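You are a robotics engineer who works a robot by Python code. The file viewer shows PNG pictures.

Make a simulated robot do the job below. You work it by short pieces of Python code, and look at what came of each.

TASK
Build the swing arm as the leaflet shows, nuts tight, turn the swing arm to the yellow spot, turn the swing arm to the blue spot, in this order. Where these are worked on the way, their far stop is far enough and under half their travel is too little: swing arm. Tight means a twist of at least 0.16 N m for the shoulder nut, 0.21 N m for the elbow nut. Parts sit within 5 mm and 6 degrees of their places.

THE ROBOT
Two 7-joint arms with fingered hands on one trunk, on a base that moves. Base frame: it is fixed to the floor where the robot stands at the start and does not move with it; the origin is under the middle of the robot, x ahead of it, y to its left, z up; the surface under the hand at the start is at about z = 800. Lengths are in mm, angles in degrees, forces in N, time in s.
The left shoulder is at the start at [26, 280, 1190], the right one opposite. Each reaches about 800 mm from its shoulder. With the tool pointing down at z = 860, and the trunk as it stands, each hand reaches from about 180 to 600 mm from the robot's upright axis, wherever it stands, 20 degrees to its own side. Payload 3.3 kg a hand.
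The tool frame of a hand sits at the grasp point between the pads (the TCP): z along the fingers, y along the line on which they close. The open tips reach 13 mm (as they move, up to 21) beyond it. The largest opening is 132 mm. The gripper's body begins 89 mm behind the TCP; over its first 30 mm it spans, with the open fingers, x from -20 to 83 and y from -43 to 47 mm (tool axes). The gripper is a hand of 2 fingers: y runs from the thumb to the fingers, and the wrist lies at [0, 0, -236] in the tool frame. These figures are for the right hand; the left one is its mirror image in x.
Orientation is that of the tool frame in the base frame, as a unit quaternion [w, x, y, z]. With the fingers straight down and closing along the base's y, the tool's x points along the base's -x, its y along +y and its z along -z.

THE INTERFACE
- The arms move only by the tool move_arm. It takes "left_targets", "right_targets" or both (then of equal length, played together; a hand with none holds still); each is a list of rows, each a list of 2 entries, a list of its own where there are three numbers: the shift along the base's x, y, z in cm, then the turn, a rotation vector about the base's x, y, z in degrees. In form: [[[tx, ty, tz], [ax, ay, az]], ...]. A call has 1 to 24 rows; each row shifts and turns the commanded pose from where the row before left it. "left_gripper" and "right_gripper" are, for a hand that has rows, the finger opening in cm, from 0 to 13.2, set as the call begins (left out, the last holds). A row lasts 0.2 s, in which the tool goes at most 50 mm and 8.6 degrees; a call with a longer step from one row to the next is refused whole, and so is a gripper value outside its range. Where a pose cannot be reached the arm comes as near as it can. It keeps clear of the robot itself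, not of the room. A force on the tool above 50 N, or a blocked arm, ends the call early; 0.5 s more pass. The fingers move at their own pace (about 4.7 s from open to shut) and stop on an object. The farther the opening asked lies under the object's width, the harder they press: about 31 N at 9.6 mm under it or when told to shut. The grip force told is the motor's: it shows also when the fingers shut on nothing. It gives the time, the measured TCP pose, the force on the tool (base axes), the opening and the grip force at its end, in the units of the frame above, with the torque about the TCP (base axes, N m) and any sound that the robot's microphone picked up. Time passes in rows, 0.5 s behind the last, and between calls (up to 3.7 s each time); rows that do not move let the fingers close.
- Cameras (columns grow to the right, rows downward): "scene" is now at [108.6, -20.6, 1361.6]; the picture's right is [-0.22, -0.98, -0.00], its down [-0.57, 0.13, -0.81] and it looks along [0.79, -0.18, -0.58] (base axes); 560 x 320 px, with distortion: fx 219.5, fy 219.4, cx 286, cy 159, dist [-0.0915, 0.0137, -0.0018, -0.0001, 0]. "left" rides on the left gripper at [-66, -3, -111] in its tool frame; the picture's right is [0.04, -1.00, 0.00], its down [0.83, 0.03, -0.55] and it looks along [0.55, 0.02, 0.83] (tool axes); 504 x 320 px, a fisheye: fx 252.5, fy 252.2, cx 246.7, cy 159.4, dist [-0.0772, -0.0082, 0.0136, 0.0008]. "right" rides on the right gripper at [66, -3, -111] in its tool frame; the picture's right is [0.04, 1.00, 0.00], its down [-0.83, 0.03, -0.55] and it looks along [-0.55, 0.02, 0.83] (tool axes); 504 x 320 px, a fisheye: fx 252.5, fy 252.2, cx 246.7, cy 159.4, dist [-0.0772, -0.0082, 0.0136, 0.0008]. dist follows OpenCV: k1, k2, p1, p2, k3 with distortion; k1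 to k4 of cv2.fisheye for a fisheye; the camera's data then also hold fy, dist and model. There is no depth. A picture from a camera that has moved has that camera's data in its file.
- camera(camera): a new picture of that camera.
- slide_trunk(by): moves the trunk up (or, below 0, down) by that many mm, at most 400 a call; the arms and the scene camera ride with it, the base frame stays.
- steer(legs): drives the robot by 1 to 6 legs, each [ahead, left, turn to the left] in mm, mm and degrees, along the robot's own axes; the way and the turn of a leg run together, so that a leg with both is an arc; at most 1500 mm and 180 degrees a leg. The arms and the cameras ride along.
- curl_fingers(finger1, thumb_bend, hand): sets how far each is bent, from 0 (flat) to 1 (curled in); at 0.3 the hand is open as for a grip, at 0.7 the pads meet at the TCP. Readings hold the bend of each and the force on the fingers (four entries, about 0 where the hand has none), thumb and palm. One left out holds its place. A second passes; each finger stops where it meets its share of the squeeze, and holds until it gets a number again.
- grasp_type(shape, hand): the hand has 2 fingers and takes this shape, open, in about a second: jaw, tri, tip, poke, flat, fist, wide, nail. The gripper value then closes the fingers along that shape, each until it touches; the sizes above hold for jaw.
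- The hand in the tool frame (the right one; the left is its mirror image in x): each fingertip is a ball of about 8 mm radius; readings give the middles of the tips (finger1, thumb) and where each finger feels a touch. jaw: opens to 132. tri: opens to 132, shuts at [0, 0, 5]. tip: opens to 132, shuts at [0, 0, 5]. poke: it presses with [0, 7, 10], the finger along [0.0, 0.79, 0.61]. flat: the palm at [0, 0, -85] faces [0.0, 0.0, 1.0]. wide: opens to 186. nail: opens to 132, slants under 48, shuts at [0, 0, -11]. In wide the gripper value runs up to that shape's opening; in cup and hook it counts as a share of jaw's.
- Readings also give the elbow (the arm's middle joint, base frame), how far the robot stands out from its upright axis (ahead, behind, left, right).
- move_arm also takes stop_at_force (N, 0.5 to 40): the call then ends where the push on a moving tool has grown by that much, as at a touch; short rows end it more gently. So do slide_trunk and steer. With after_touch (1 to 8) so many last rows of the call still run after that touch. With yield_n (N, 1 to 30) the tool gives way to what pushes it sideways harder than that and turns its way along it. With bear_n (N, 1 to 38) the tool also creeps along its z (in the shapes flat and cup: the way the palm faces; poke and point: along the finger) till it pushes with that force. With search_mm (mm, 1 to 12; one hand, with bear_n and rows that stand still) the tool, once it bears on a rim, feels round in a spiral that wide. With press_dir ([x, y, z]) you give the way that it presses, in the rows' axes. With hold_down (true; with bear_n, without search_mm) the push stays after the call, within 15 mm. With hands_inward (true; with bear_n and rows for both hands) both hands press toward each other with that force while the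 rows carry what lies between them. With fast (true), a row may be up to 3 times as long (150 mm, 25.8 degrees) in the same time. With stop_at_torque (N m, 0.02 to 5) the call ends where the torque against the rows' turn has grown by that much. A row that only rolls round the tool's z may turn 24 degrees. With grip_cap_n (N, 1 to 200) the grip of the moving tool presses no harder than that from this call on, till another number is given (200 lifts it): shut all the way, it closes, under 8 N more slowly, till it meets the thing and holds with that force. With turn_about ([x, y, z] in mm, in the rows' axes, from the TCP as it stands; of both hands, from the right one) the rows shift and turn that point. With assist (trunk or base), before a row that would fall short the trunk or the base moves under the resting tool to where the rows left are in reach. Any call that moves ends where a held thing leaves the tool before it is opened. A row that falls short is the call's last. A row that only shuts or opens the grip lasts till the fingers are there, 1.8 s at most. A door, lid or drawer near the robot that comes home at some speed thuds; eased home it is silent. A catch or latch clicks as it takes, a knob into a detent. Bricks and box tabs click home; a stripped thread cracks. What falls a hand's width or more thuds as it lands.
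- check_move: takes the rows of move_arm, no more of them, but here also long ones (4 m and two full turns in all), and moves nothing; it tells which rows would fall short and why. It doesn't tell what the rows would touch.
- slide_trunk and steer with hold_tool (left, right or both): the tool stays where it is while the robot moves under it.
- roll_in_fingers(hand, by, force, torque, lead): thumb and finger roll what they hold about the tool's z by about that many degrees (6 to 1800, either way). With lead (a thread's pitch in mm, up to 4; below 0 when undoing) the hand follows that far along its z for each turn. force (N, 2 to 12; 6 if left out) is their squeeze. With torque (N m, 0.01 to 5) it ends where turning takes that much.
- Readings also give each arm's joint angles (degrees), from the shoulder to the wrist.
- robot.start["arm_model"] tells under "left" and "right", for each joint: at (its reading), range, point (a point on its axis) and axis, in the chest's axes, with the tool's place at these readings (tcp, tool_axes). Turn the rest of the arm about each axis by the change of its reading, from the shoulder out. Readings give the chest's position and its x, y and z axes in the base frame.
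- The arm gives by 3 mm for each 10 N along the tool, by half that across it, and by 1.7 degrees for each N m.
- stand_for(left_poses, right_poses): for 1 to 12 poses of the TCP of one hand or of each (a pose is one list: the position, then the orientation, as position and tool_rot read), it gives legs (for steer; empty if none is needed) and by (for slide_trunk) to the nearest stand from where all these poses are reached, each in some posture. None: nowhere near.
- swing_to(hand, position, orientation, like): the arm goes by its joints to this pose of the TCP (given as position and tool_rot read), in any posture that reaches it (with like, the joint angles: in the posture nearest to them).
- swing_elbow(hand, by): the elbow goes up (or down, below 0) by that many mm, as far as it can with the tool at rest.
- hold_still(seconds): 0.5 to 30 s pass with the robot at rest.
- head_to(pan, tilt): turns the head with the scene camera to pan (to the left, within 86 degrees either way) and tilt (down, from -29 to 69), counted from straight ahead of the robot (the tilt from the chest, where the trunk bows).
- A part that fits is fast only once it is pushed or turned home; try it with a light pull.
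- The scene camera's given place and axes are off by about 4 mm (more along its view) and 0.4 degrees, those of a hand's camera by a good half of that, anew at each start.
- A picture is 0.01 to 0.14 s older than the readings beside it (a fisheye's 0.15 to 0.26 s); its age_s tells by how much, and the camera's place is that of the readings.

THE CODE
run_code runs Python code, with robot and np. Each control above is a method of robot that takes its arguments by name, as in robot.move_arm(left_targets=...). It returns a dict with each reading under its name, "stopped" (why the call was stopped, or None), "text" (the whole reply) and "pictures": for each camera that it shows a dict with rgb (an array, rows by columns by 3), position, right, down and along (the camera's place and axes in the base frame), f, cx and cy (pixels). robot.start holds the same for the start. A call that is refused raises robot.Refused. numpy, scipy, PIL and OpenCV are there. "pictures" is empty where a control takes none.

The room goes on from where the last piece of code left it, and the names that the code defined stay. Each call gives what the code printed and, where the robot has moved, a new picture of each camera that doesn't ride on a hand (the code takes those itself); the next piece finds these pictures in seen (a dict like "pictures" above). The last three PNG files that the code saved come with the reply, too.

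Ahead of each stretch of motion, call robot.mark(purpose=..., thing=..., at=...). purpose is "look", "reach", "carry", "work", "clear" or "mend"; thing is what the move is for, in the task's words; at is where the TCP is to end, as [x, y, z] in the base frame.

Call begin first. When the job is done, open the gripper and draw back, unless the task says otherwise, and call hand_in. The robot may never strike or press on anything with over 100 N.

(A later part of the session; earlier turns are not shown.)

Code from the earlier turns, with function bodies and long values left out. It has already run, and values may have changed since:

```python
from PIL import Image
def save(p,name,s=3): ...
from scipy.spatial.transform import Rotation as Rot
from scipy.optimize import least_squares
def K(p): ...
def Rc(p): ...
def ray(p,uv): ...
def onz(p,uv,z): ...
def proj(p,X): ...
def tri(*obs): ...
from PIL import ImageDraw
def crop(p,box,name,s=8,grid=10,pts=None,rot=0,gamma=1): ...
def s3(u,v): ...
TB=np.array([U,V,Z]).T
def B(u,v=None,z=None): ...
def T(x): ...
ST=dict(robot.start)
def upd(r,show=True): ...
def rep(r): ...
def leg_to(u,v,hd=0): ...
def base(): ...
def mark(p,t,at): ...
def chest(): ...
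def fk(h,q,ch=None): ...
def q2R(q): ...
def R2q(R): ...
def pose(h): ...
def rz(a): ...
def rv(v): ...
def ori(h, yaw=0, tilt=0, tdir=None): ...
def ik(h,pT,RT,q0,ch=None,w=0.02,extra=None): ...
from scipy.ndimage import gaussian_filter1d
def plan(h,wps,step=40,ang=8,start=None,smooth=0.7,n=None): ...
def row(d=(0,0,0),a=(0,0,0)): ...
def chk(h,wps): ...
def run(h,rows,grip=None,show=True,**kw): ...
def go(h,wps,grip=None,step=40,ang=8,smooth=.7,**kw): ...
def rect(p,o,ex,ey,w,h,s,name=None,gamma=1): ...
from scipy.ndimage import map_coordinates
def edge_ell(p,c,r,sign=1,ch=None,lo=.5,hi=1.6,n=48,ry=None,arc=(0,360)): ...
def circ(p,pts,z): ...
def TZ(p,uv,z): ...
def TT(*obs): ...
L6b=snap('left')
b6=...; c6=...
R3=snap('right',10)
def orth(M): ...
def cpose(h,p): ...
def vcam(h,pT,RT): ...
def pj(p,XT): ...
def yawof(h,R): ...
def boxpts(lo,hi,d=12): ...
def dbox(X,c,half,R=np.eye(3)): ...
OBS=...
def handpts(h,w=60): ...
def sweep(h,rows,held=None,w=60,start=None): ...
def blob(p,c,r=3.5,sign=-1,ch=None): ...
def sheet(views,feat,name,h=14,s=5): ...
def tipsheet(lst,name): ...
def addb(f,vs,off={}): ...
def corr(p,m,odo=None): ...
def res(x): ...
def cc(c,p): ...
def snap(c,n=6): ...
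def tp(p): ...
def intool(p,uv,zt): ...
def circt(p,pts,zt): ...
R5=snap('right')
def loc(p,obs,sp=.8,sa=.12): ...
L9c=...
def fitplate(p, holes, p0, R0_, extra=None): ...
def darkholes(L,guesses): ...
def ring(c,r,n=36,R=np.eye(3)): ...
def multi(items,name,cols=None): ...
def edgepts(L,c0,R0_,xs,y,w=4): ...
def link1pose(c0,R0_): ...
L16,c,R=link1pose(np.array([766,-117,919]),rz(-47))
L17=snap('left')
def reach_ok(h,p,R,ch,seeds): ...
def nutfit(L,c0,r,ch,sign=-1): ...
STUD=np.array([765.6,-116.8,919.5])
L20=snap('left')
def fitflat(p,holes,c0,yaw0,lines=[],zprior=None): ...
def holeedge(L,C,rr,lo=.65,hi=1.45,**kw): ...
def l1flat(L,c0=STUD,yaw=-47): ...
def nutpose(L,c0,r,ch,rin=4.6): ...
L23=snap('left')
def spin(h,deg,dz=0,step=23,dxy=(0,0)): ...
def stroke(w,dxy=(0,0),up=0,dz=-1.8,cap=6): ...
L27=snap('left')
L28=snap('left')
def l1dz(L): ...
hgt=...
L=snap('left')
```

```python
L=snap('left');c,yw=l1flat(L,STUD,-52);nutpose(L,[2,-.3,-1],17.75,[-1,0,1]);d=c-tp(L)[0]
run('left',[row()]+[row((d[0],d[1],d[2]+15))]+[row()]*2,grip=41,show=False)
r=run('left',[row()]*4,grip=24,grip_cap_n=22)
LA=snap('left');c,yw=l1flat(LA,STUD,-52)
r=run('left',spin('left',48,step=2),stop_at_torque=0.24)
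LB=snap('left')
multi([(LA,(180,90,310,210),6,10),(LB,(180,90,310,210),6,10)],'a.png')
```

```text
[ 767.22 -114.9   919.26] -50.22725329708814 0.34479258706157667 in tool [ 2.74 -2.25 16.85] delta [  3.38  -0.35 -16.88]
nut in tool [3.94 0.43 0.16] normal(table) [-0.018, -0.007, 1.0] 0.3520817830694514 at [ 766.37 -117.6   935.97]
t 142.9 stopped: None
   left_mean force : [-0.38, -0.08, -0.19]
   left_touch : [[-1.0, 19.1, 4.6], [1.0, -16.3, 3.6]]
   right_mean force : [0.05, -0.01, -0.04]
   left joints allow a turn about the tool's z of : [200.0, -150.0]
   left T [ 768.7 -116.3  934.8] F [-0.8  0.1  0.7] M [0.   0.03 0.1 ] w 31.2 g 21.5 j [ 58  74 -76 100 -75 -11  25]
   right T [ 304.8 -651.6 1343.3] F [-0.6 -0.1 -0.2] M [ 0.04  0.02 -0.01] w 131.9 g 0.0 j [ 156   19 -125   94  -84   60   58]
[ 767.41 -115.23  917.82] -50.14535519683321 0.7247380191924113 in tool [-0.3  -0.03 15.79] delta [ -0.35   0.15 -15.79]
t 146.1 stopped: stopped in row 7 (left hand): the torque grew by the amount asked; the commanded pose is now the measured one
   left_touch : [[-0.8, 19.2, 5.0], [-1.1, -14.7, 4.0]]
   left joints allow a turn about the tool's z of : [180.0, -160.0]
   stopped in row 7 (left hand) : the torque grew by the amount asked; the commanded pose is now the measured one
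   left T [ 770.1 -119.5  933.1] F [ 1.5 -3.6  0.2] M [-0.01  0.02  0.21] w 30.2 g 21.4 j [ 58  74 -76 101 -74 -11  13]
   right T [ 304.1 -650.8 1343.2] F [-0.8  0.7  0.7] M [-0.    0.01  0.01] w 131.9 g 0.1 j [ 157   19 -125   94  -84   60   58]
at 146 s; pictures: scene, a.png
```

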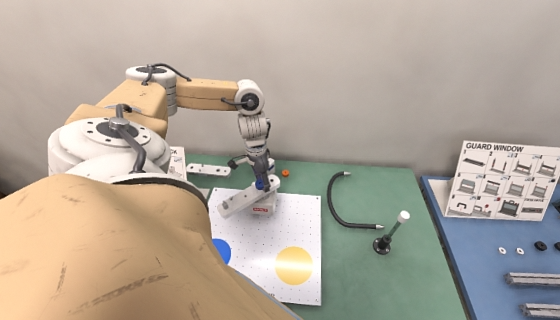

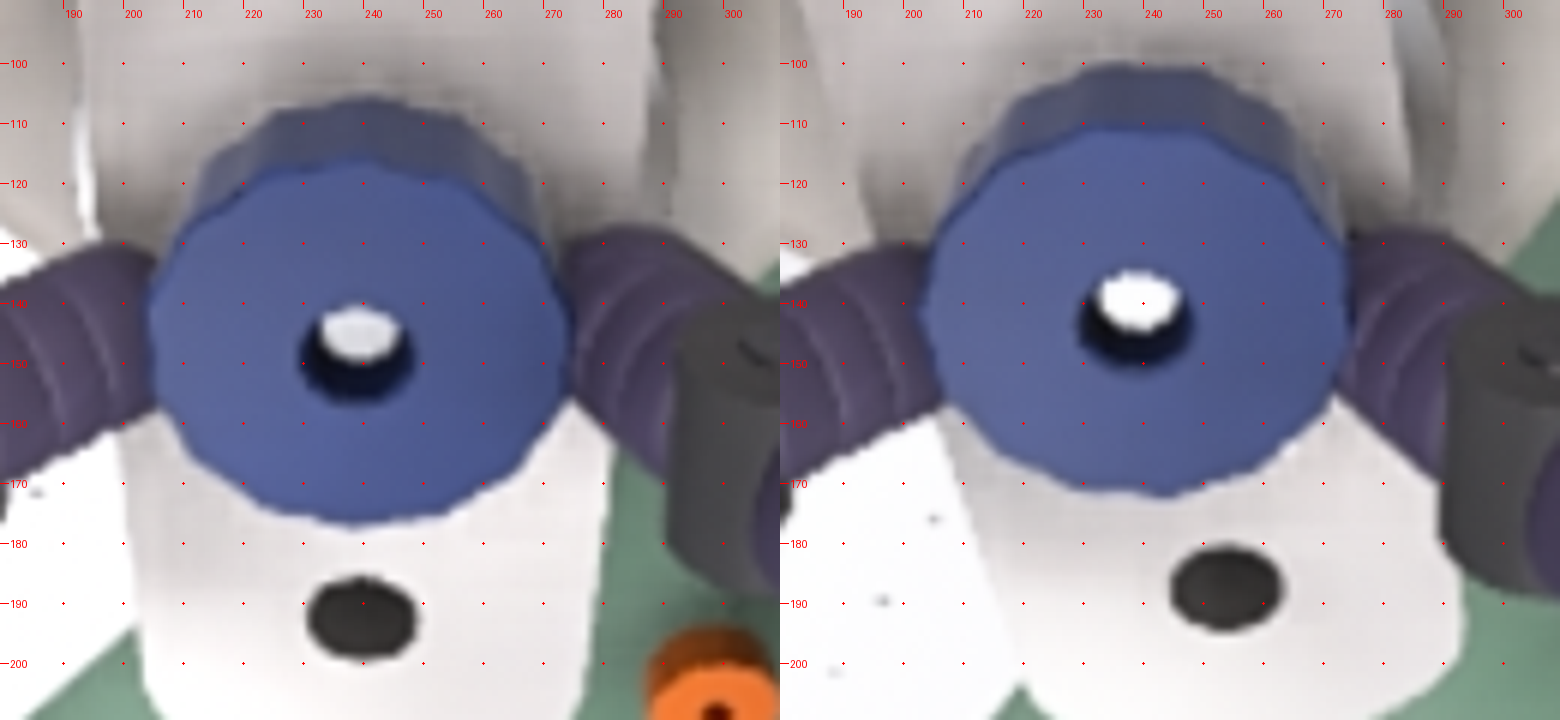

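```python
for nm,c0,r_ in(('pinh',[911,70,820.3],4.1),('elb',[911,100,820.3],8.1),('quill',[914,220,820.3],6)):
    ob=[]
    for L in(L9c,L16,L20,L23):
        uv=pj(L,c0)
        if nm=='quill' and L is not L23: continue
        ob.append((L,blob(L,uv,r_+2)))
    if nm=='quill': ob+=[(L17,blob(L17,(450,176),4)),(R5,blob(R5,(463.5,159),2.5))]
    print(nm,TT(*ob))
print('red top',TT((L23,blob(L23,(42,228),3)),(R5,blob(R5,(482.5,160.5),2)),(R3,blob(R3,(427.5,202.5),2))))
OBS['ped']=(np.array([765.5,-116.5,850.]),np.array([52,45,42.]),np.eye(3));del OBS['stud']
OBS['link1']=(STUD+rz(-52)@[-43,0,0],np.array([118,25,20.]),rz(-52));OBS['estud']=(STUD+rz(-52)@[-130,0,16],np.array([8,8,17.]),np.eye(3))
OBS['box']=(np.array([944,-90,835.]),np.array([44,23,35.]),rz(57))
def armclear(h,q,ch=None):
    pts=fk(h,q,ch)[2]@TB;X=np.vstack([np.linspace(pts[a_],pts[b_],12) for a_,b_ in((1,3),(3,4),(4,5),(5,6))]);return dbox(X,*OBS['leaflet']).min()
def chest_at(u,v,hd,z):
    R=TB@rz(hd);return B(u,v,z)+R@[5,0,0],R@rv([0,-.8,0])
for st in((225,-254,-44.3),(235,-200,-55),(235,-130,-60)):
  for z in(1190,1250,1300,1346):
    ch=chest_at(*st,z);o=[]
    for q0 in([120,60,-140,70,-50,10,0],[90,74,-115,70,-50,-6,0],[58,74,-76,70,-60,-11,0]):
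        q,e,ea=ik('left',[912,145,815],ori('left',-90),q0,ch,w=.01);o.append((q.round().astype(int).tolist(),round(e),int(armclear('left',q,ch))))
    print(st,z,o)
```

```text
pinh (array([910.96,  70.  , 819.29]), [[0.5, -0.6], [-0.4, 0.7], [0.0, 0.2], [0.3, -0.2]])
elb (array([911.78, 102.18, 819.44]), [[0.4, -0.6], [-0.3, 0.5], [-0.1, 0.3], [0.4, -0.1]])
quill (array([914.01, 220.38, 829.06]), [[5.4, -4.6], [1.8, 2.4], [1.3, 1.4]])
red top (array([936.52, 337.61, 846.33]), [[0.3, -0.1], [-0.1, 0.4], [0.3, -0.1]])
(225, -254, -44.3) 1190 [([82, 68, -146, 24, -49, 53, -67], 0, 72), ([82, 68, -146, 24, -49, 53, -67], 0, 72), ([82, 68, -146, 24, -49, 53, -67], 0, 72)]
(225, -254, -44.3) 1250 [([63, 66, -146, 22, -18, 56, -41], 0, 65), ([63, 66, -146, 22, -18, 56, -41], 0, 65), ([62, 65, -144, 20, -20, 57, -43], 0, 65)]
(225, -254, -44.3) 1300 [([44, 61, -139, 12, 0, 56, -24], 7, 53), ([44, 61, -139, 12, 0, 56, -24], 7, 53), ([44, 61, -139, 12, 0, 56, -24], 7, 53)]
(225, -254, -44.3) 1346 [([37, 57, -133, 12, 0, 48, -24], 18, 57), ([37, 57, -133, 12, 0, 48, -24], 18, 57), ([37, 57, -133, 12, 0, 48, -24], 18, 57)]
(235, -200, -55) 1190 [([104, 95, -129, 46, -72, 15, -82], 0, 86), ([79, 95, -110, 49, -67, 20, -77], 0, 89), ([42, 96, -82, 54, -59, 26, -69], 0, 94)]
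(235, -200, -55) 1250 [([87, 88, -146, 51, -39, 33, -57], 0, 103), ([74, 89, -133, 50, -40, 32, -58], 0, 103), ([40, 88, -95, 49, -43, 31, -60], 0, 102)]
(235, -200, -55) 1300 [([56, 79, -146, 44, -2, 39, -27], 0, 95), ([50, 79, -133, 44, -11, 39, -35], 0, 97), ([33, 79, -102, 39, -28, 37, -50], 0, 99)]
(235, -200, -55) 1346 [([21, 64, -113, 16, -1, 50, -26], 0, 74), ([21, 64, -112, 16, -2, 50, -27], 0, 74), ([20, 64, -111, 15, -4, 50, -29], 0, 74)]
(235, -130, -60) 1190 [([96, 104, -114, 63, -74, 6, -70], 0, 88), ([76, 103, -104, 66, -66, 13, -64], 0, 96), ([46, 103, -88, 71, -54, 21, -55], 0, 105)]
(235, -130, -60) 1250 [([98, 97, -140, 61, -52, 18, -60], 0, 111), ([75, 96, -124, 63, -46, 21, -54], 0, 113), ([40, 95, -97, 65, -38, 24, -48], 0, 113)]
(235, -130, -60) 1300 [([70, 85, -146, 58, -18, 29, -34], 0, 112), ([63, 86, -137, 58, -20, 28, -36], 0, 112), ([31, 86, -99, 57, -27, 27, -42], 0, 113)]
(235, -130, -60) 1346 [([43, 74, -139, 46, 5, 33, -16], 0, 104), ([37, 75, -125, 46, -4, 33, -24], 0, 105), ([22, 76, -95, 43, -21, 31, -40], 0, 108)]
at 146 s; pictures: none, as the robot has not moved
```

```python
def simrows(h,rows,start=None,q0=None,ch=None):
    p,R=start or pose(h);q=np.array(ST[h+'_joint angles'] if q0 is None else q0,float);mn=999;me=0
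    for rw in rows:
        p=p+T(np.array(rw[0])*10);R=rv(T(rw[1]))@R;q,e,ea=ik(h,p,R,q,ch,w=.02);mn=min(mn,armclear(h,q,ch));me=max(me,e)
    print('q end',q.round(),'max err',round(me,1),'arm clear',round(mn));return q
Rf=ori('left',-89,-22)
for z in(1230,1270,1300,1346):
    ch=chest_at(225,-254,-44.3,z);o=[]
    for q0 in([120,60,-140,70,-50,10,0],[58,74,-76,70,-60,-11,0]):
        q,e,ea=ik('left',[912,143,815],Rf,q0,ch,w=.01);o.append((q.round().astype(int).tolist(),round(e),int(armclear('left',q,ch))))
    q,e,ea=ik('left',[645,0,950],ori('left',-21,-22),q0,ch,w=.01);o.append((q.round().astype(int).tolist(),round(e),int(armclear('left',q,ch))))
    print(z,o)
W=[([769,-117,975],None),([850,-10,975],ori('left',-78,-12)),([900,90,965],ori('left',-86,-20)),([912,135,950],Rf)]
rows=plan('left',W,30,6);sweep('left',rows,w=70);simrows('left',rows);print(robot.check_move(left_targets=rows)['text'])
```

```text
1230 [([77, 58, -146, 32, -54, 29, -54], 0, 126), ([75, 58, -141, 28, -56, 28, -58], 0, 126), ([6, 106, -22, 125, -83, 23, 52], 0, 153)]
1270 [([58, 50, -146, 12, -44, 44, -47], 0, 124), ([58, 50, -146, 12, -44, 44, -47], 0, 124), ([3, 99, -23, 121, -83, 16, 51], 0, 153)]
1300 [([52, 48, -146, 10, -36, 44, -40], 4, 118), ([52, 48, -146, 10, -36, 44, -40], 4, 118), ([-3, 94, -20, 118, -83, 10, 49], 0, 153)]
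1346 [([45, 46, -146, 9, -25, 41, -29], 13, 107), ([45, 46, -146, 9, -25, 41, -29], 13, 107), ([52, 87, -81, 112, -80, 4, 46], 0, 153)]
12 rows {('hand', 'ped'): (52, 0), ('hand', 'link1'): (7, 0), ('hand', 'estud'): (81, 3), ('hand', 'box'): (107, 5), ('hand', 'leaflet'): (66, 6)}
q end [  77.   60. -123.   27.  -69.   14.  -70.] max err 0.0 arm clear 150
every row is in reach
left fingertips at the last pose, as now bent (base frame): [[895.0, -86.0, 947.0], [937.0, -97.0, 947.0]]
at 146 s; pictures: scene
```

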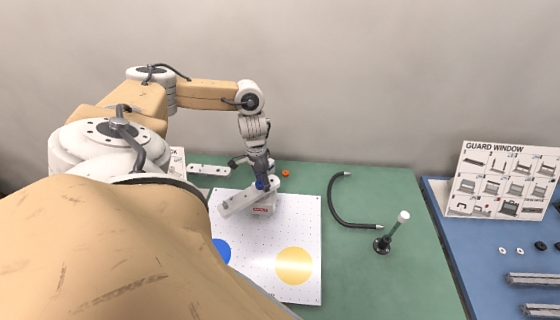

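```python
mark('clear','shoulder nut',[769,-117,975])
run('left',[row()]*2+[row((0,0,20))]*2,grip=70,grip_cap_n=200,show=False)
mark('reach','forearm',[912,143,815])
r=upd(robot.steer(legs=[leg_to(232,-205,-52)]),False);print(base(),r['stopped'])
W=[([860,-10,975],ori('left',-80,-12)),([903,90,965],ori('left',-86,-20)),([912,131,950],Rf)]
rows=plan('left',W,30,6);sweep('left',rows,w=70);print(robot.check_move(left_targets=rows)['text'])
r=run('left',rows)
r=upd(robot.slide_trunk(by=-100))
```

```text
(array([ 230.3, -202. ]), np.float64(-52.1)) None
11 rows {('hand', 'ped'): (69, 1), ('hand', 'link1'): (21, 2), ('hand', 'box'): (101, 1), ('hand', 'estud'): (93, 3), ('hand', 'leaflet'): (68, 9)}
every row is in reach
left fingertips at the last pose, as now bent (base frame): [[873.0, -86.0, 946.0], [958.0, -106.0, 947.0]]
t 152.5 stopped: None
   left joints allow a turn about the tool's z of : [120.0, -240.0]
   left T [912.9 133.9 950.8] F [-0.1  0.5  0.7] M [-0.   -0.02  0.01] w 69.8 g 0.2 j [  75   79 -106   53  -74   -3  -60]
   right T [ 257.8 -608.1 1343.3] F [ 0.3 -0.1 -0.1] M [-0.02  0.    0.01] w 131.9 g 0.1 j [ 156   19 -125   94  -84   60   58]
t 154.2 stopped: None
   left T [912.3 131.3 851.9] F [-1.5  0.5  0.2] M [ 0.01 -0.04  0.  ] w 69.8 g 0.1 j [ 55  79 -75  51 -79 -12 -65]
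   right T [ 258.4 -608.  1242. ] F [ 0.  -0.2  0. ] M [-0.02 -0.   -0.02] w 131.9 g 0.0 j [ 158   19 -125   94  -84   60   59]
at 154 s; pictures: scene
```

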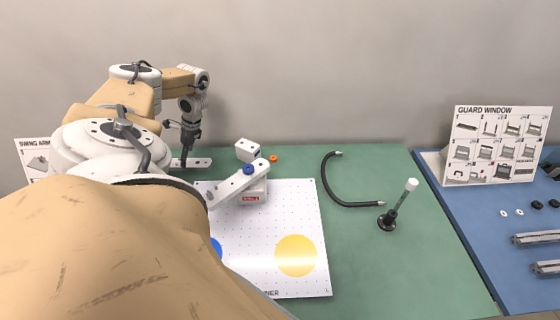

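```python
L30=snap('left');pt,Rt=tp(L30);print(pt,yawof('left',Rt),Rt[:,2])
crop(L30,(0,0,504,320),'a.png',3,20,pts=pj(L30,[[911,70,820],[911.5,100.5,820],[914,220,820]]))
```

```text
[912.24 131.15 851.9 ] -89.05746300154416 [-0.    0.37 -0.93]
at 154 s; pictures: a.png
```

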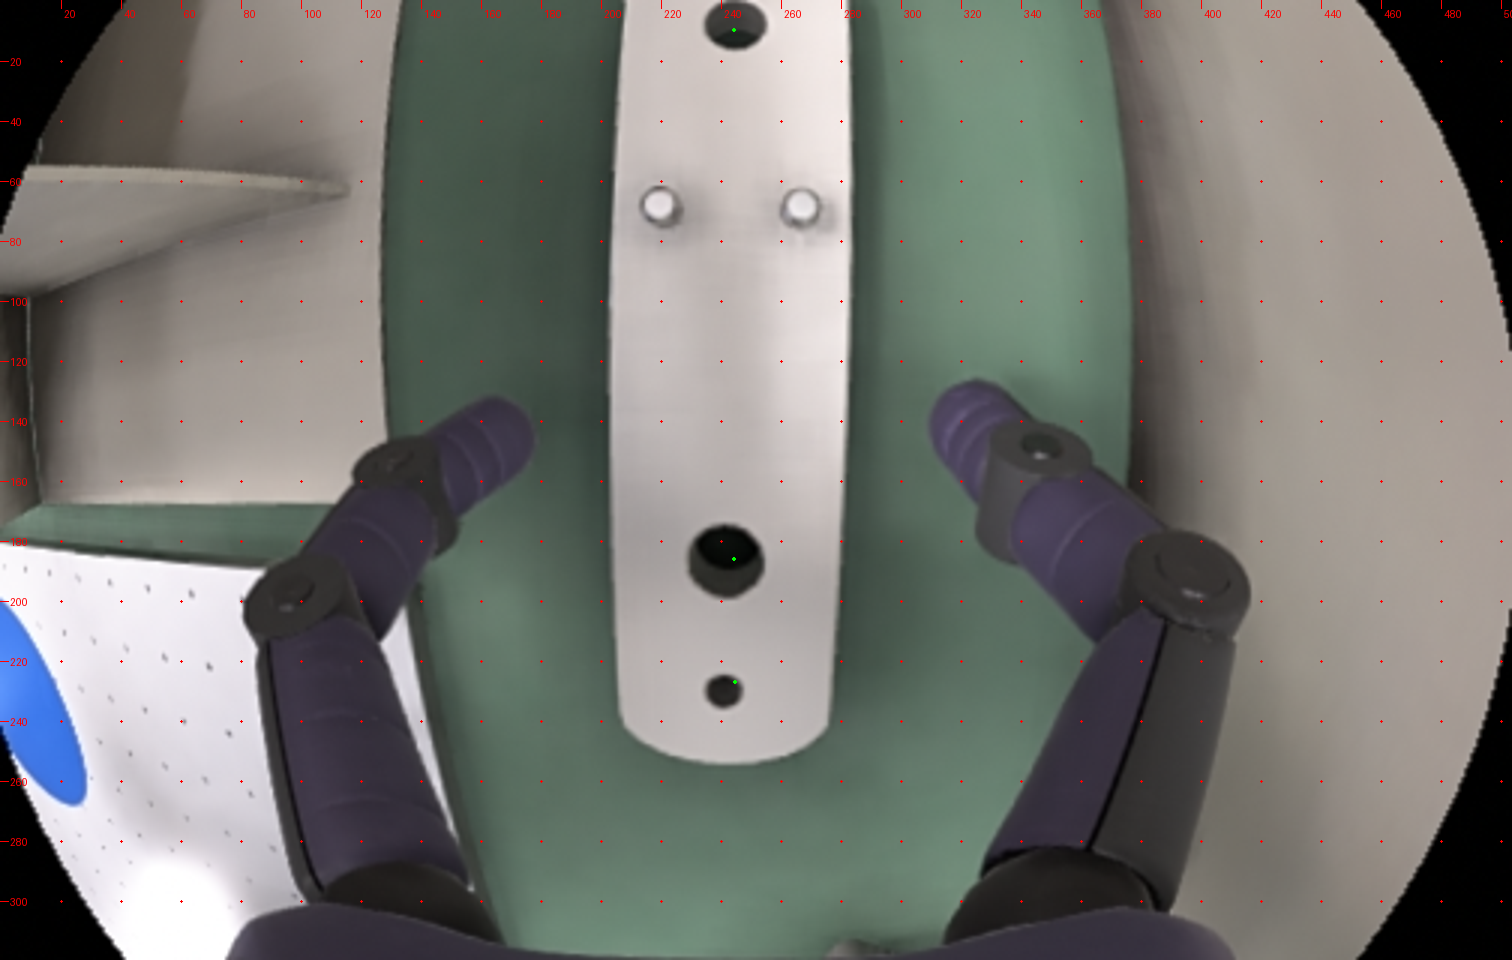

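```python
kq=edge_ell(L30,(244.5,7.7),10,ry=8.2,lo=.8,hi=1.3,arc=(-30,210));ke=edge_ell(L30,(241.7,186.3),12.5,ry=12,lo=.8,hi=1.3);kp=edge_ell(L30,(241,230),6.2,ry=5.8)
Cq,Ce,Cp=[circ(L30,k[1],820.3) for k in(kq,ke,kp)];print(Cq,Ce,Cp,np.linalg.norm((Cq-Ce)[:2]),np.linalg.norm((Cp-Ce)[:2]))
yw2=np.degrees(np.arctan2(*(Cp-Cq)[[1,0]]));print(yw2)
E0=np.array([*Ce[:2],820.3])
for uv,z in[((219.3,67),831),((266.8,68),831),((202.8,120),820.3),((282.7,120),820.3),((241,254.3),820.3)]: print(rz(-yw2)@(TZ(L30,uv,z)-E0))
print('foot',TZ(L30,(126,100),803),TZ(L30,(116,62),803),'table back',TZ(L30,(376,100),800.3))
Rf=ori('left',yw2,-22);g=E0+rz(yw2)@[-43,0,-9.7];tgt=g-Rf@[0,0,5];print(tgt)
r=run('left',plan('left',[(tgt+[0,-3,14],Rf),(tgt,Rf)],10,3,start=(pt,Rt)),stop_at_force=4)
r=run('left',[row()]*5,grip=36)
```

```text
[914.33 221.49   6.88] [909.83  99.92   8.4 ] [908.55  67.52   4.38] 121.64705516127447 32.42608191427765
-92.1493306012651
[-76.23 -13.99  10.7 ]
[-75.91  14.02  10.7 ]
[-43.64 -25.33   0.  ]
[-44.47  25.36   0.  ]
[53.66  0.13  0.  ]
foot [820.85 163.34 803.  ] [810.25 196.24 803.  ] table back [1015.9   160.29  800.3 ]
[911.37 141.02 815.24]
t 156.6 stopped: stopped in row 4 (left hand): the force on the tool changed by as much as was asked; the commanded pose now lies on the row's line, as far along as the tool got
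   left_touch : [[5.4, 44.6, 13.8], None]
   left joints allow a turn about the tool's z of : [110.0, -250.0]
   stopped in row 4 (left hand) : the force on the tool changed by as much as was asked; the commanded pose now lies on the row's line, as far along as the tool got
   left T [911.2 140.1 814.8] F [-0.6  0.  -0.2] M [0.02 0.   0.03] w 69.8 g 0.1 j [ 49  76 -78  47 -71  -8 -68]
   right T [ 258.5 -608.1 1241.5] F [ 0.1 -0.6 -0.5] M [0.   0.   0.01] w 131.9 g 0.0 j [ 157   19 -125   95  -84   60   59]
t 158.3 stopped: None
   left_mean force : [-0.03, 0.12, 0.23]
   left_touch : [[0.3, 26.5, 5.0], [0.0, -24.0, 3.8]]
   right_mean force : [0.02, -0.01, -0.11]
   left joints allow a turn about the tool's z of : [110.0, -250.0]
   left T [911.  140.6 815.2] F [ 0.2  0.4 -0.1] M [-0.02  0.04  0.01] w 44.6 g 28.4 j [ 49  77 -78  48 -71  -8 -68]
   right T [ 258.4 -608.2 1241.5] F [-0.5  0.1 -0.7] M [ 0.02 -0.03  0.02] w 131.9 g 0.1 j [ 157   19 -125   95  -84   60   59]
at 158 s; pictures: scene
```

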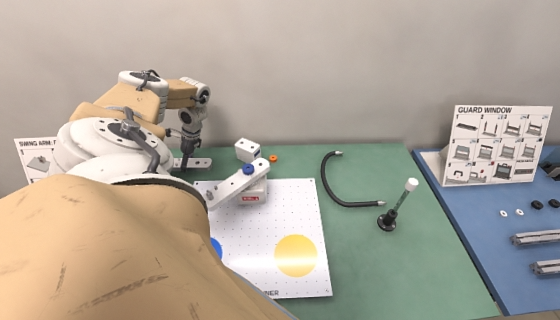

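```python
L31=snap('left')
mark('carry','forearm',[645,1,934])
r=upd(robot.slide_trunk(by=150))
c23,y23=l1flat(L23)
for nm,L,c_,y_,uv,h_ in[('estud base',L23,c23,y23,(254.7,256.5),0),('estud tip',L23,c23,y23,(255,286.3),33),('pin base',L23,c23,y23,(233.5,239.3),0),('pin top',L23,c23,y23,(233.3,249.3),12)]:
    print(nm,rz(-y_)@(TZ(L,uv,c_[2]+h_)-c_))
k=edge_ell(L6b,(280.7,50),9.5,lo=.85,hi=1.3)
cs_=circ(L6b,b6[1],821);cp_=circ(L6b,c6[1],821);y_=np.degrees(np.arctan2(*(cs_-cp_)[[1,0]]));pn_=circ(L6b,k[1],832)
print(np.linalg.norm((cs_-cp_)[:2]),rz(-y_)[:2,:2]@(pn_-cs_)[:2],pn_[2])
```

```text
t 160.8 stopped: None
   left_touch : [[-0.5, 26.3, 4.8], [0.1, -24.3, 4.2]]
   left T [912.6 140.6 964.7] F [ 0.2  0.3 -2.2] M [-0.01  0.02 -0.01] w 44.6 g 28.1 j [ 41  76 -65  45 -73 -13 -71]
   right T [ 257.2 -608.4 1391.5] F [-0.4 -0.3  0.6] M [ 0.   -0.01  0.01] w 131.9 g 0.1 j [ 156   19 -125   94  -84   60   58]
[ 765.49 -116.33  919.44] -47.14281432438815 0.12505851628300402 in tool [-0.33 -0.93 21.93] delta [ -0.39  -0.76 -21.94]
estud base [-130.07   -0.47    0.  ]
estud tip [-129.7    -0.38   33.  ]
pin base [-102.38   16.36    0.  ]
pin top [-100.73   15.86   12.  ]
59.87656484358975 [-102.11   15.97] 3.9130021543320246
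at 161 s; pictures: scene, a.png
```

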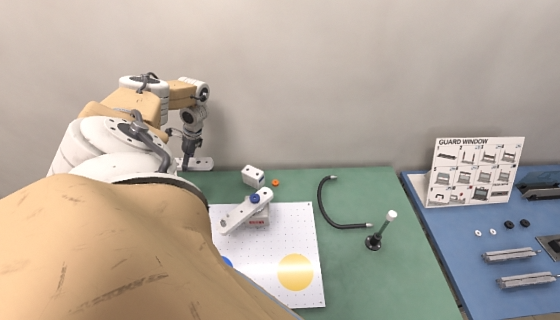

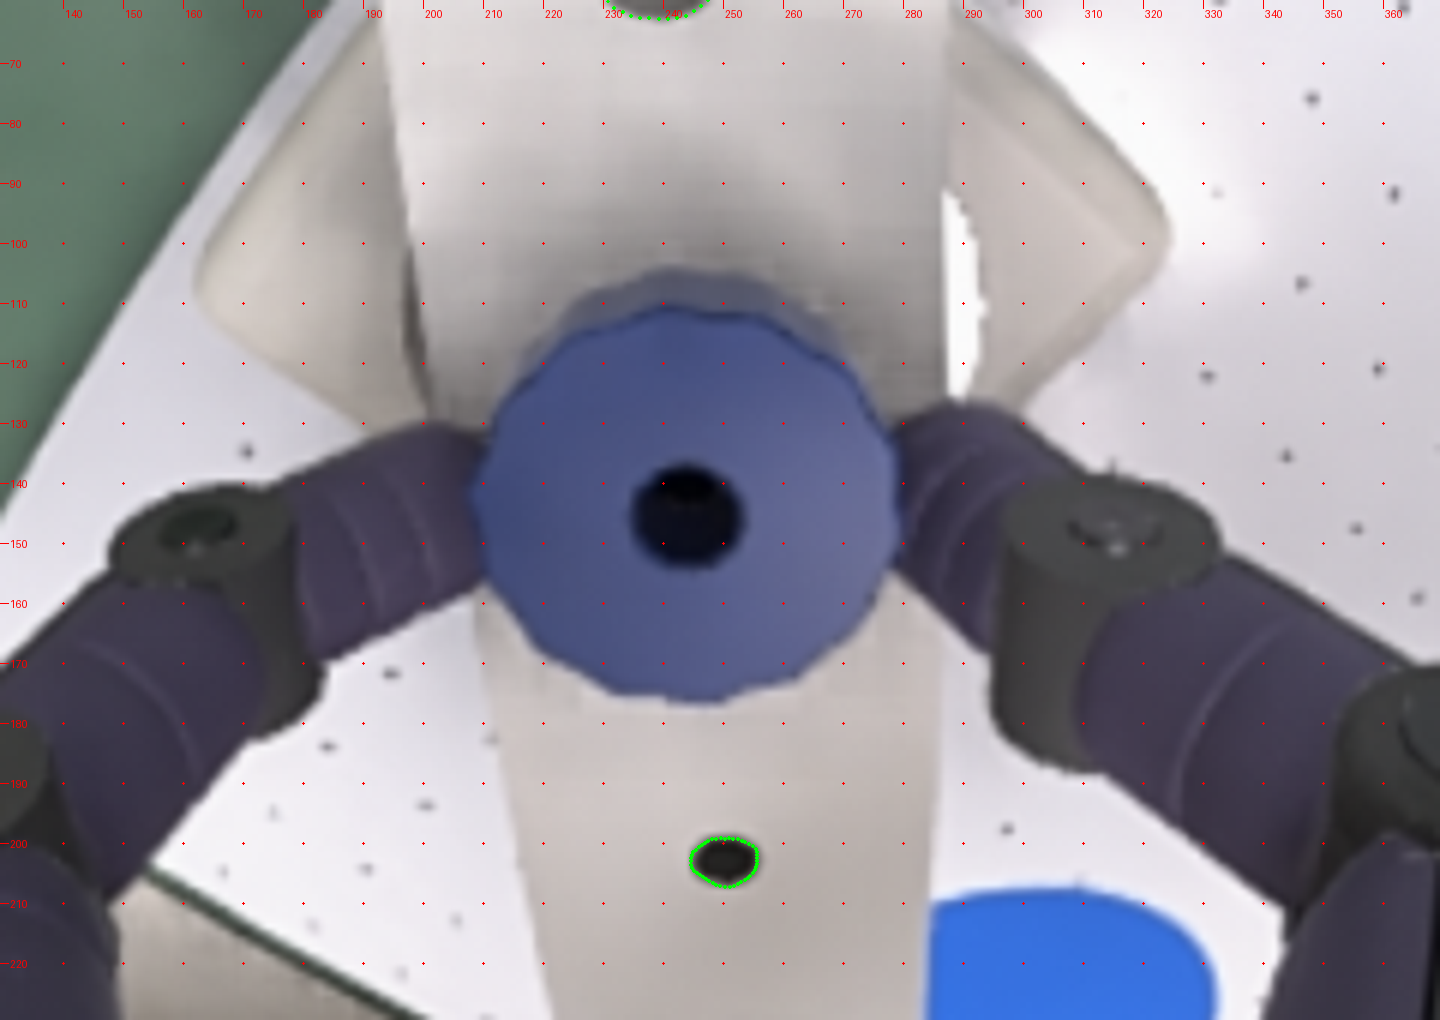

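```python
L32=snap('left')
ELB=STUD+rz(-52)@[-130,0,0];EPIN=ELB+rz(-22)@[32,0,0];print(ELB,EPIN)
im=Image.fromarray(L32['rgb']).resize((1512,960));d=ImageDraw.Draw(im)
for i,(pp,yw) in enumerate([((700,-90,980),-30),((680,-80,980),-25),((720,-100,980),-35),((660,-70,980),-22),((630,-45,978),-22),((646,1,976),-22)]):
    uv=pj(vcam('left',pp,ori('left',yw,-22)),[ELB+[0,0,33],ELB,EPIN,STUD+rz(-52)@[-60,0,0],STUD+[0,0,18]])*3
    d.line([tuple(q) for q in uv],fill='red',width=2); d.text(tuple(uv[0]),str(i),fill='yellow',font_size=24)
im.save('a.png');multi([(L31,(160,0,330,320),3,20),(L32,(160,0,330,320),3,20)],'b.png')
```

```text
[685.56 -14.36 919.5 ] [715.23 -26.35 919.5 ]
at 161 s; pictures: a.png, b.png
```

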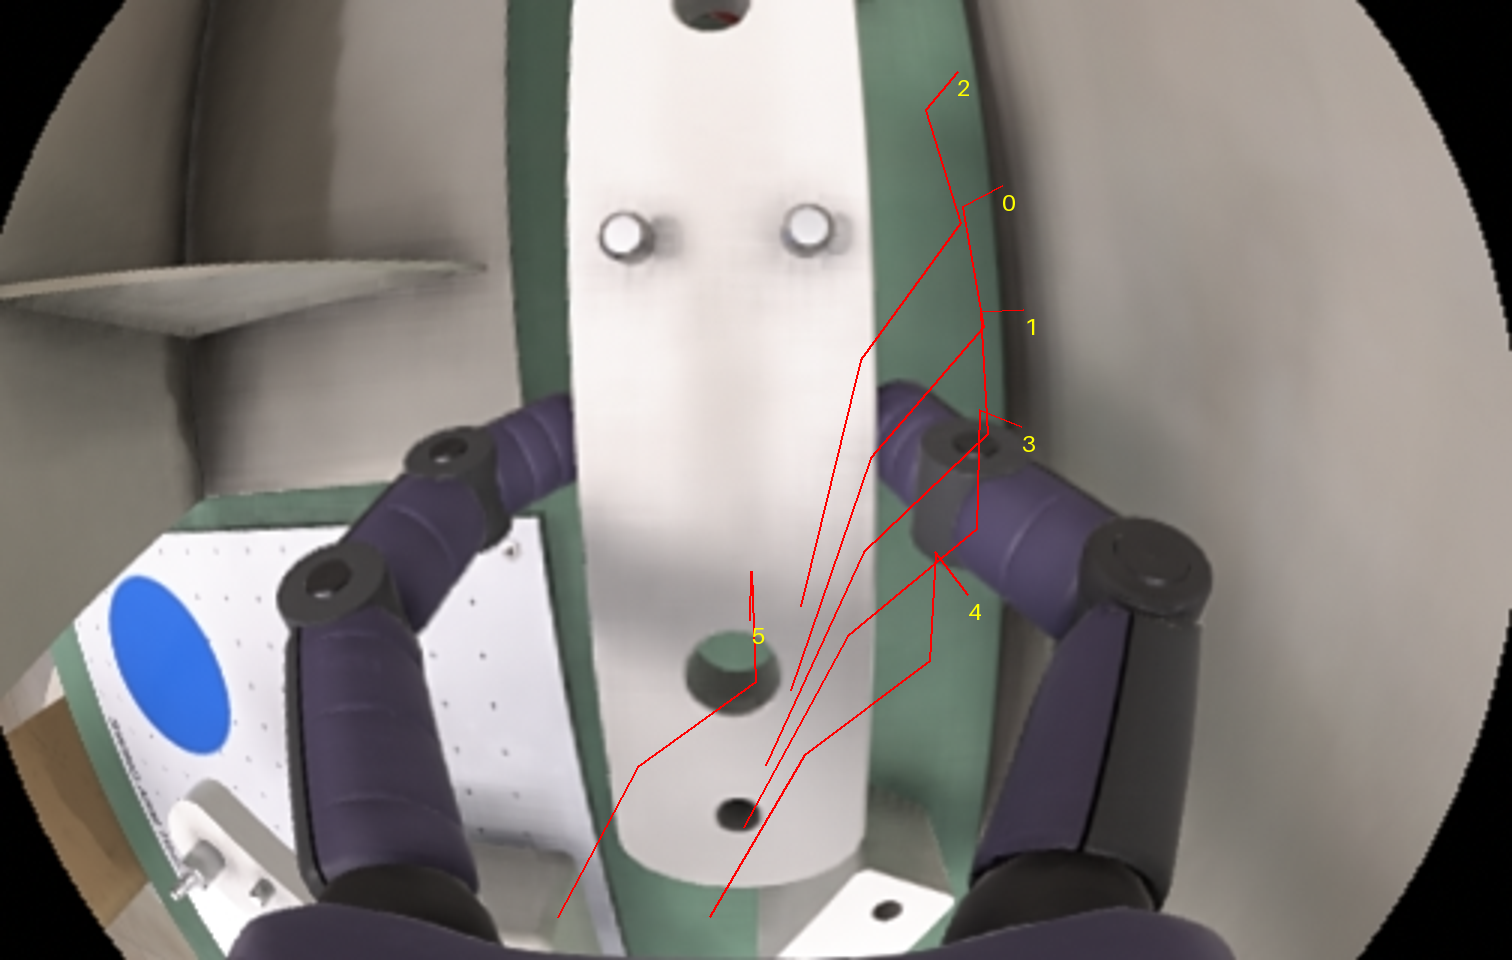

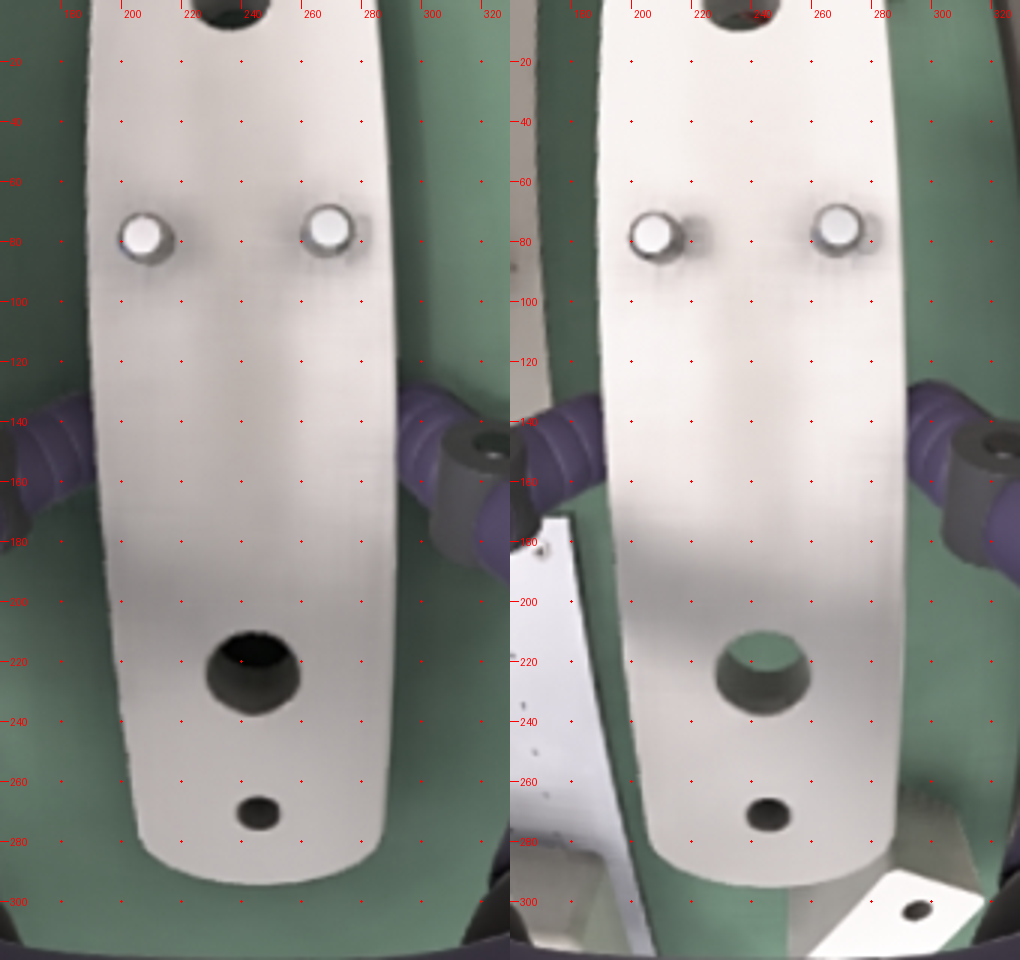

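```python
def fit6(p,holes,lines,p0,R0_):
    o=T(p['position']);rays=[np.array([T(ray(p,q)) for q in k[2]]) for k in holes];lr=[np.array([T(ray(p,q)) for q in k[2]]) for k in lines]
    def f(x):
        R=rv(x[3:])@R0_;c=p0+x[:3];e=[];oo=R.T@(o-c)
        for k,D in zip(holes,rays):
            dd=D@R;X=oo+dd*(-oo[2]/dd[:,2:3]);e.append(np.hypot(*(X[:,:2]-k[0]).T)-k[1])
        for k,D in zip(lines,lr):
            dd=D@R;X=oo+dd*(-oo[2]/dd[:,2:3]);e.append(X[:,k[0]]-k[1])
        return np.concatenate(e)/.12
    s=least_squares(f,np.zeros(6),loss='cauchy');return p0+s.x[:3],rv(s.x[3:])@R0_,np.median(abs(s.fun))*.12
def circedge(L,C,R,rr,w=1.5,arc=(0,360),sign=1,n=40,ch=None):
    a=L['rgb'].astype(float);g=a.mean(2) if ch is None else a@np.array(ch,float);out=[]
    for t in np.radians(np.linspace(*arc,n,endpoint=False)):
        uv=pj(L,[C+R@[(rr+s)*np.cos(t),(rr+s)*np.sin(t),0] for s in np.linspace(-w,w,61)])
        if uv.min()<1 or uv[:,1].max()>318: continue
        d=np.gradient(map_coordinates(g,[uv[:,1],uv[:,0]],order=1,mode='nearest'));d=gaussian_filter1d(d,4);out.append(uv[np.argmax(d*sign if sign else abs(d))])
    return np.array(out)
def l2fit(L,c,R):
    for w in(2.5,1.2):
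        hl=[((x_,0),rr,circedge(L,c+R@[x_,0,0],R,rr,w)) for x_,rr in((0,8.28),(32,4.3),(-120,6.8))]
        ln=[(1,y_,edgepts(L,c,R,list(np.linspace(-110,-60,10))+list(np.linspace(-15,35,10)),y_,w)) for y_ in(-25,25)]
        c,R,e=fit6(L,[h_ for h_ in hl if len(h_[2])],ln,c,R)
    print('forearm',c,Rot.from_matrix(R).as_euler('ZYX',degrees=True),round(e,2));return c,R
pt,Rt=tp(L32);c0=TZ(L32,(243.7,224),pt[2]+5.3);c1=TZ(L32,(245.7,271),pt[2]+5.3)
c,R=l2fit(L32,c0,rz(np.degrees(np.arctan2(*(c1-c0)[[1,0]]))))
G2=(Rt.T@(c-pt),Rt.T@R)
def tool_for(G,c,R): Rt=R@G[1].T;return np.array(c,float)-Rt@G[0],Rt
held=G2[0]+boxpts((-143,-25,-20),(54,25,0))@G2[1].T
W=[([880,30,985],ori('left',-84,-22)),([810,-55,985],ori('left',-58,-22)),([720,-45,982],ori('left',-33,-22)),tool_for(G2,ELB+[0,0,60],rz(-22))]
rows=plan('left',W,32,6);sweep('left',rows,held);simrows('left',rows);print(W[-1][0],robot.check_move(left_targets=rows+[row((0,0,-42))])['text'])
```

```text
forearm [909.9  101.37 971.31] [-92.31  -1.21   0.72] 0.11
15 rows {('hand', 'leaflet'): (61, 14), ('held', 'box'): (100, 1), ('held', 'leaflet'): (55, 5), ('held', 'ped'): (68, 14), ('held', 'link1'): (20, 14), ('hand', 'ped'): (74, 11), ('hand', 'link1'): (22, 13), ('hand', 'estud'): (18, 13), ('held', 'estud'): (7, 14)}
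q end [  71.   89. -110.  114.  -68.    3.   52.] max err 0.0 arm clear 158
[648.54   1.18 974.  ] every row is in reach
left fingertips at the last pose, as now bent (base frame): [[608.0, -182.0, 929.0], [643.0, -134.0, 929.0]]
at 161 s; pictures: scene
```

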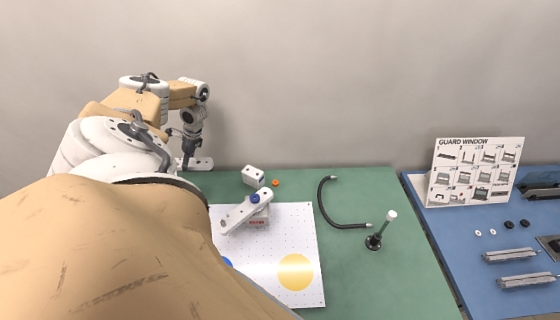

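```python
r=run('left',rows+[row()]*2)
```

```text
t 164.4 stopped: None
   left_mean force : [-0.29, -0.08, -1.7]
   left_touch : [[-0.4, 25.6, 4.9], [-0.1, -24.2, 4.2]]
   right_mean force : [-0.16, 0.25, 0.09]
   left joints allow a turn about the tool's z of : [220.0, -120.0]
   left T [647.3   1.1 976.9] F [ 0.3 -0.4 -1.1] M [ 0.   -0.02  0.01] w 44.5 g 28.7 j [  74   89 -112  116  -69    3   53]
   right T [ 257.5 -608.3 1391.8] F [ 0.2 -0.7 -0.3] M [ 0.01 -0.02 -0.01] w 131.9 g 0.1 j [ 156   18 -125   94  -84   60   58]
at 164 s; pictures: scene
```

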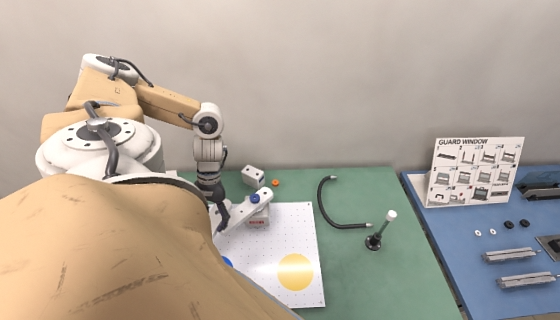

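```python
def l2now():
    L=snap('left');pt,Rt=tp(L);c,R=l2fit(L,pt+Rt@G2[0],Rt@G2[1]);return L,pt,Rt,c,R
def l1model(c=STUD,yw=-52):
    return np.vstack([[c+rz(yw)@[x_,y_,0] for x_ in np.arange(-120,60,8) for y_ in(-25,25)],ring(c+[0,0,18],17.75),ring(c+rz(yw)@[-60,0,0],4.1,12),ring(c+rz(yw)@[-130,0,33],3.2,16)])
L33,pt,Rt,c,R=l2now();print(c+R@[0,0,-20],ELB)
crop(L33,(0,0,504,320),'a.png',3,20,pts=pj(L33,l1model()));crop(L33,(130,180,290,320),'b.png',8,10,pts=pj(L33,l1model()))
```

```text
forearm [683.36 -14.08 982.77] [-22.21   0.04   0.65] 0.13
[683.43 -13.86 962.78] [685.56 -14.36 919.5 ]
at 164 s; pictures: a.png, b.png
```

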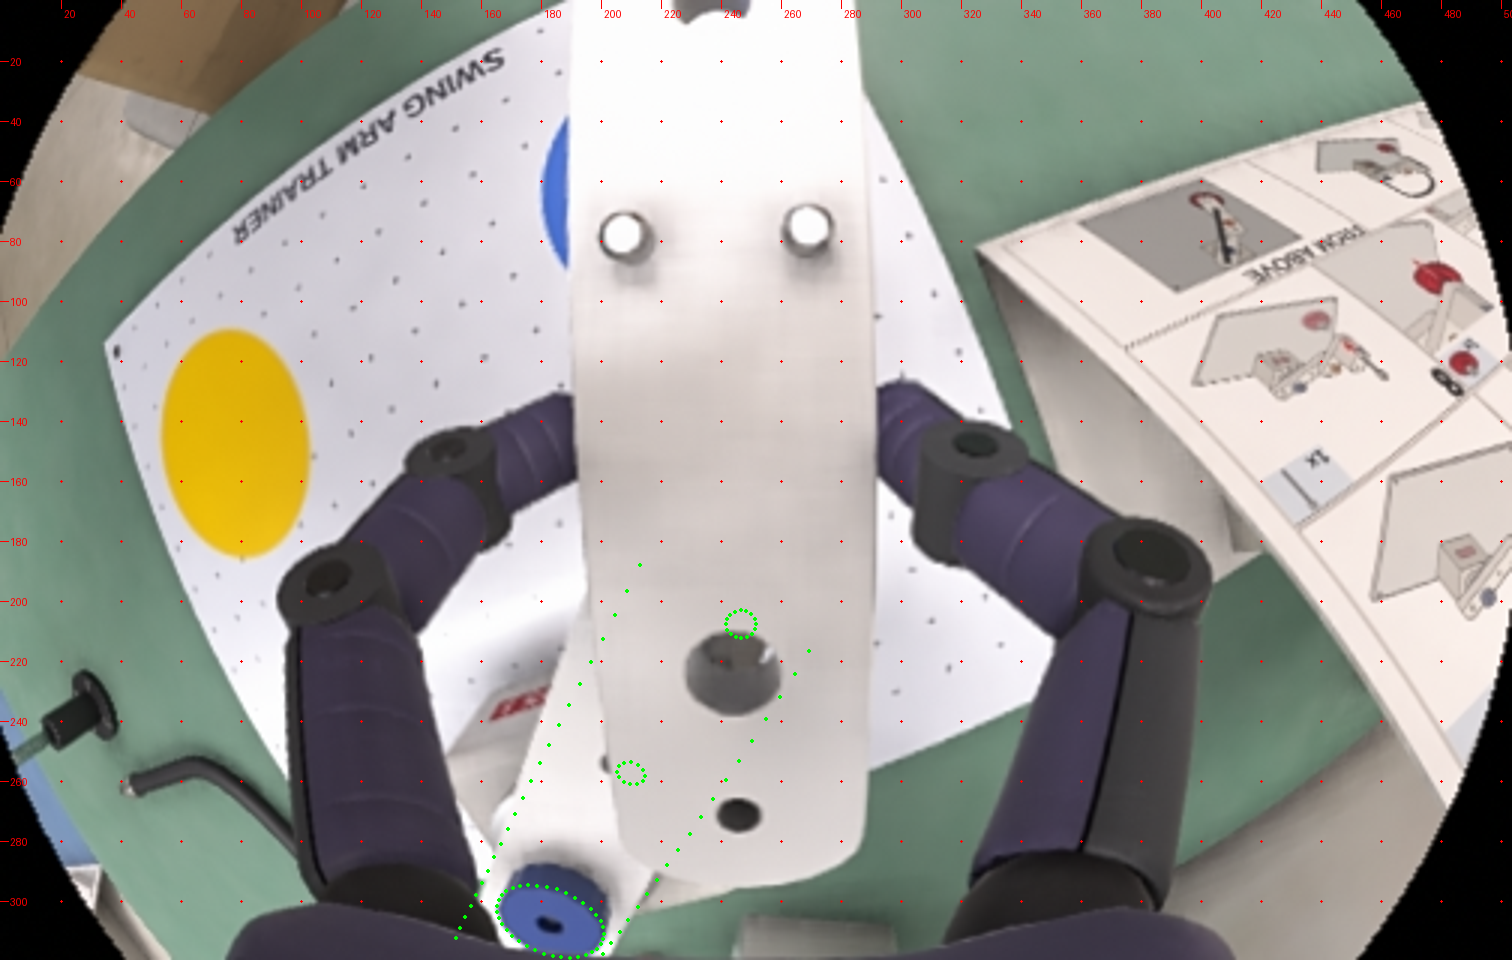

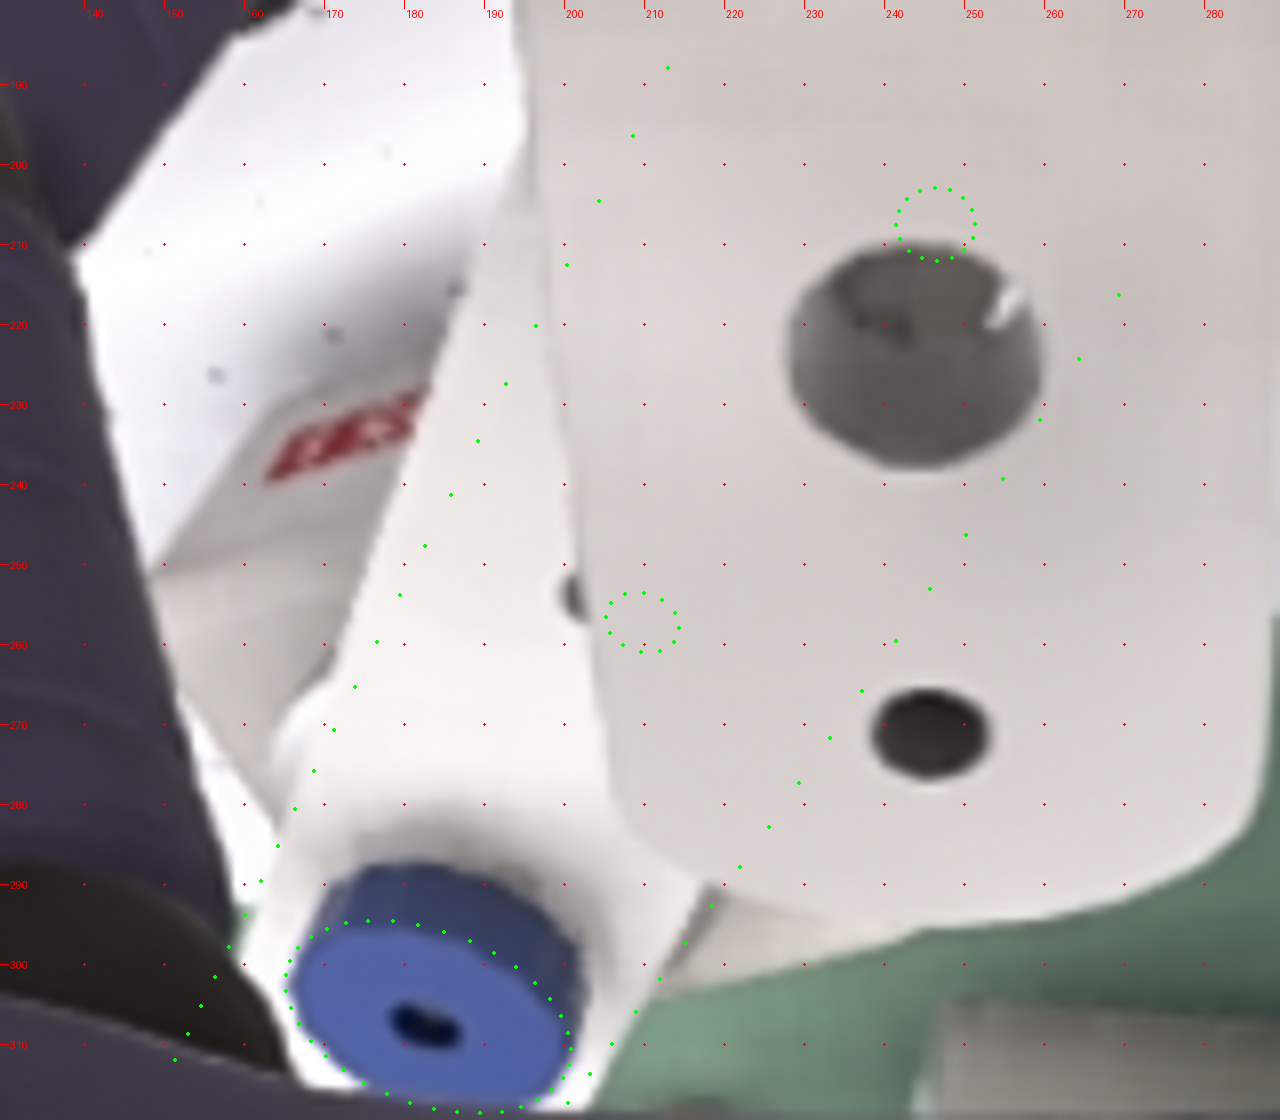

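```python
def l1edge(L,c0,yw0,xs):
    kn=holeedge(L,c0+[0,0,18],4.6);ep=edgepts(L,c0,rz(yw0),xs,-25,3)
    cn=circ(L,kn[1],c0[2]+18);X=np.array([TZ(L,q,c0[2]) for q in ep])[:,:2]-cn[:2]
    s=least_squares(lambda a:X@rz(a[0])[:2,1]+25,[yw0],loss='cauchy',f_scale=.3);print(cn,s.x,s.fun.round(1));return np.array([*cn[:2],c0[2]]),s.x[0]
c1_,y1=l1edge(L33,STUD,-47,np.linspace(-95,-15,14))
E=c1_+rz(y1)@[-130,0,0];print(E)
crop(L33,(130,180,290,320),'b.png',8,10,pts=pj(L33,np.vstack([l1model(c1_,y1),ring(E+rz(y1+30)@[32,0,10],3.9,16)])))
crop(L32,(40,250,130,320),'a.png',10,10,pts=pj(L32,np.vstack([l1model(c1_,y1),ring(E+rz(y1+30)@[32,0,10],3.9,16)])))
```

```text
[ 766.41 -117.38    4.19] [-46.47] [-0.1 -0.1 -0.   0.2  0.2  0.3  0.2 -0.  -0.2 -0.3 -0.6 -2.9 -0.2 -0. ]
[676.88 -23.12 919.5 ]
at 164 s; pictures: b.png, a.png
```

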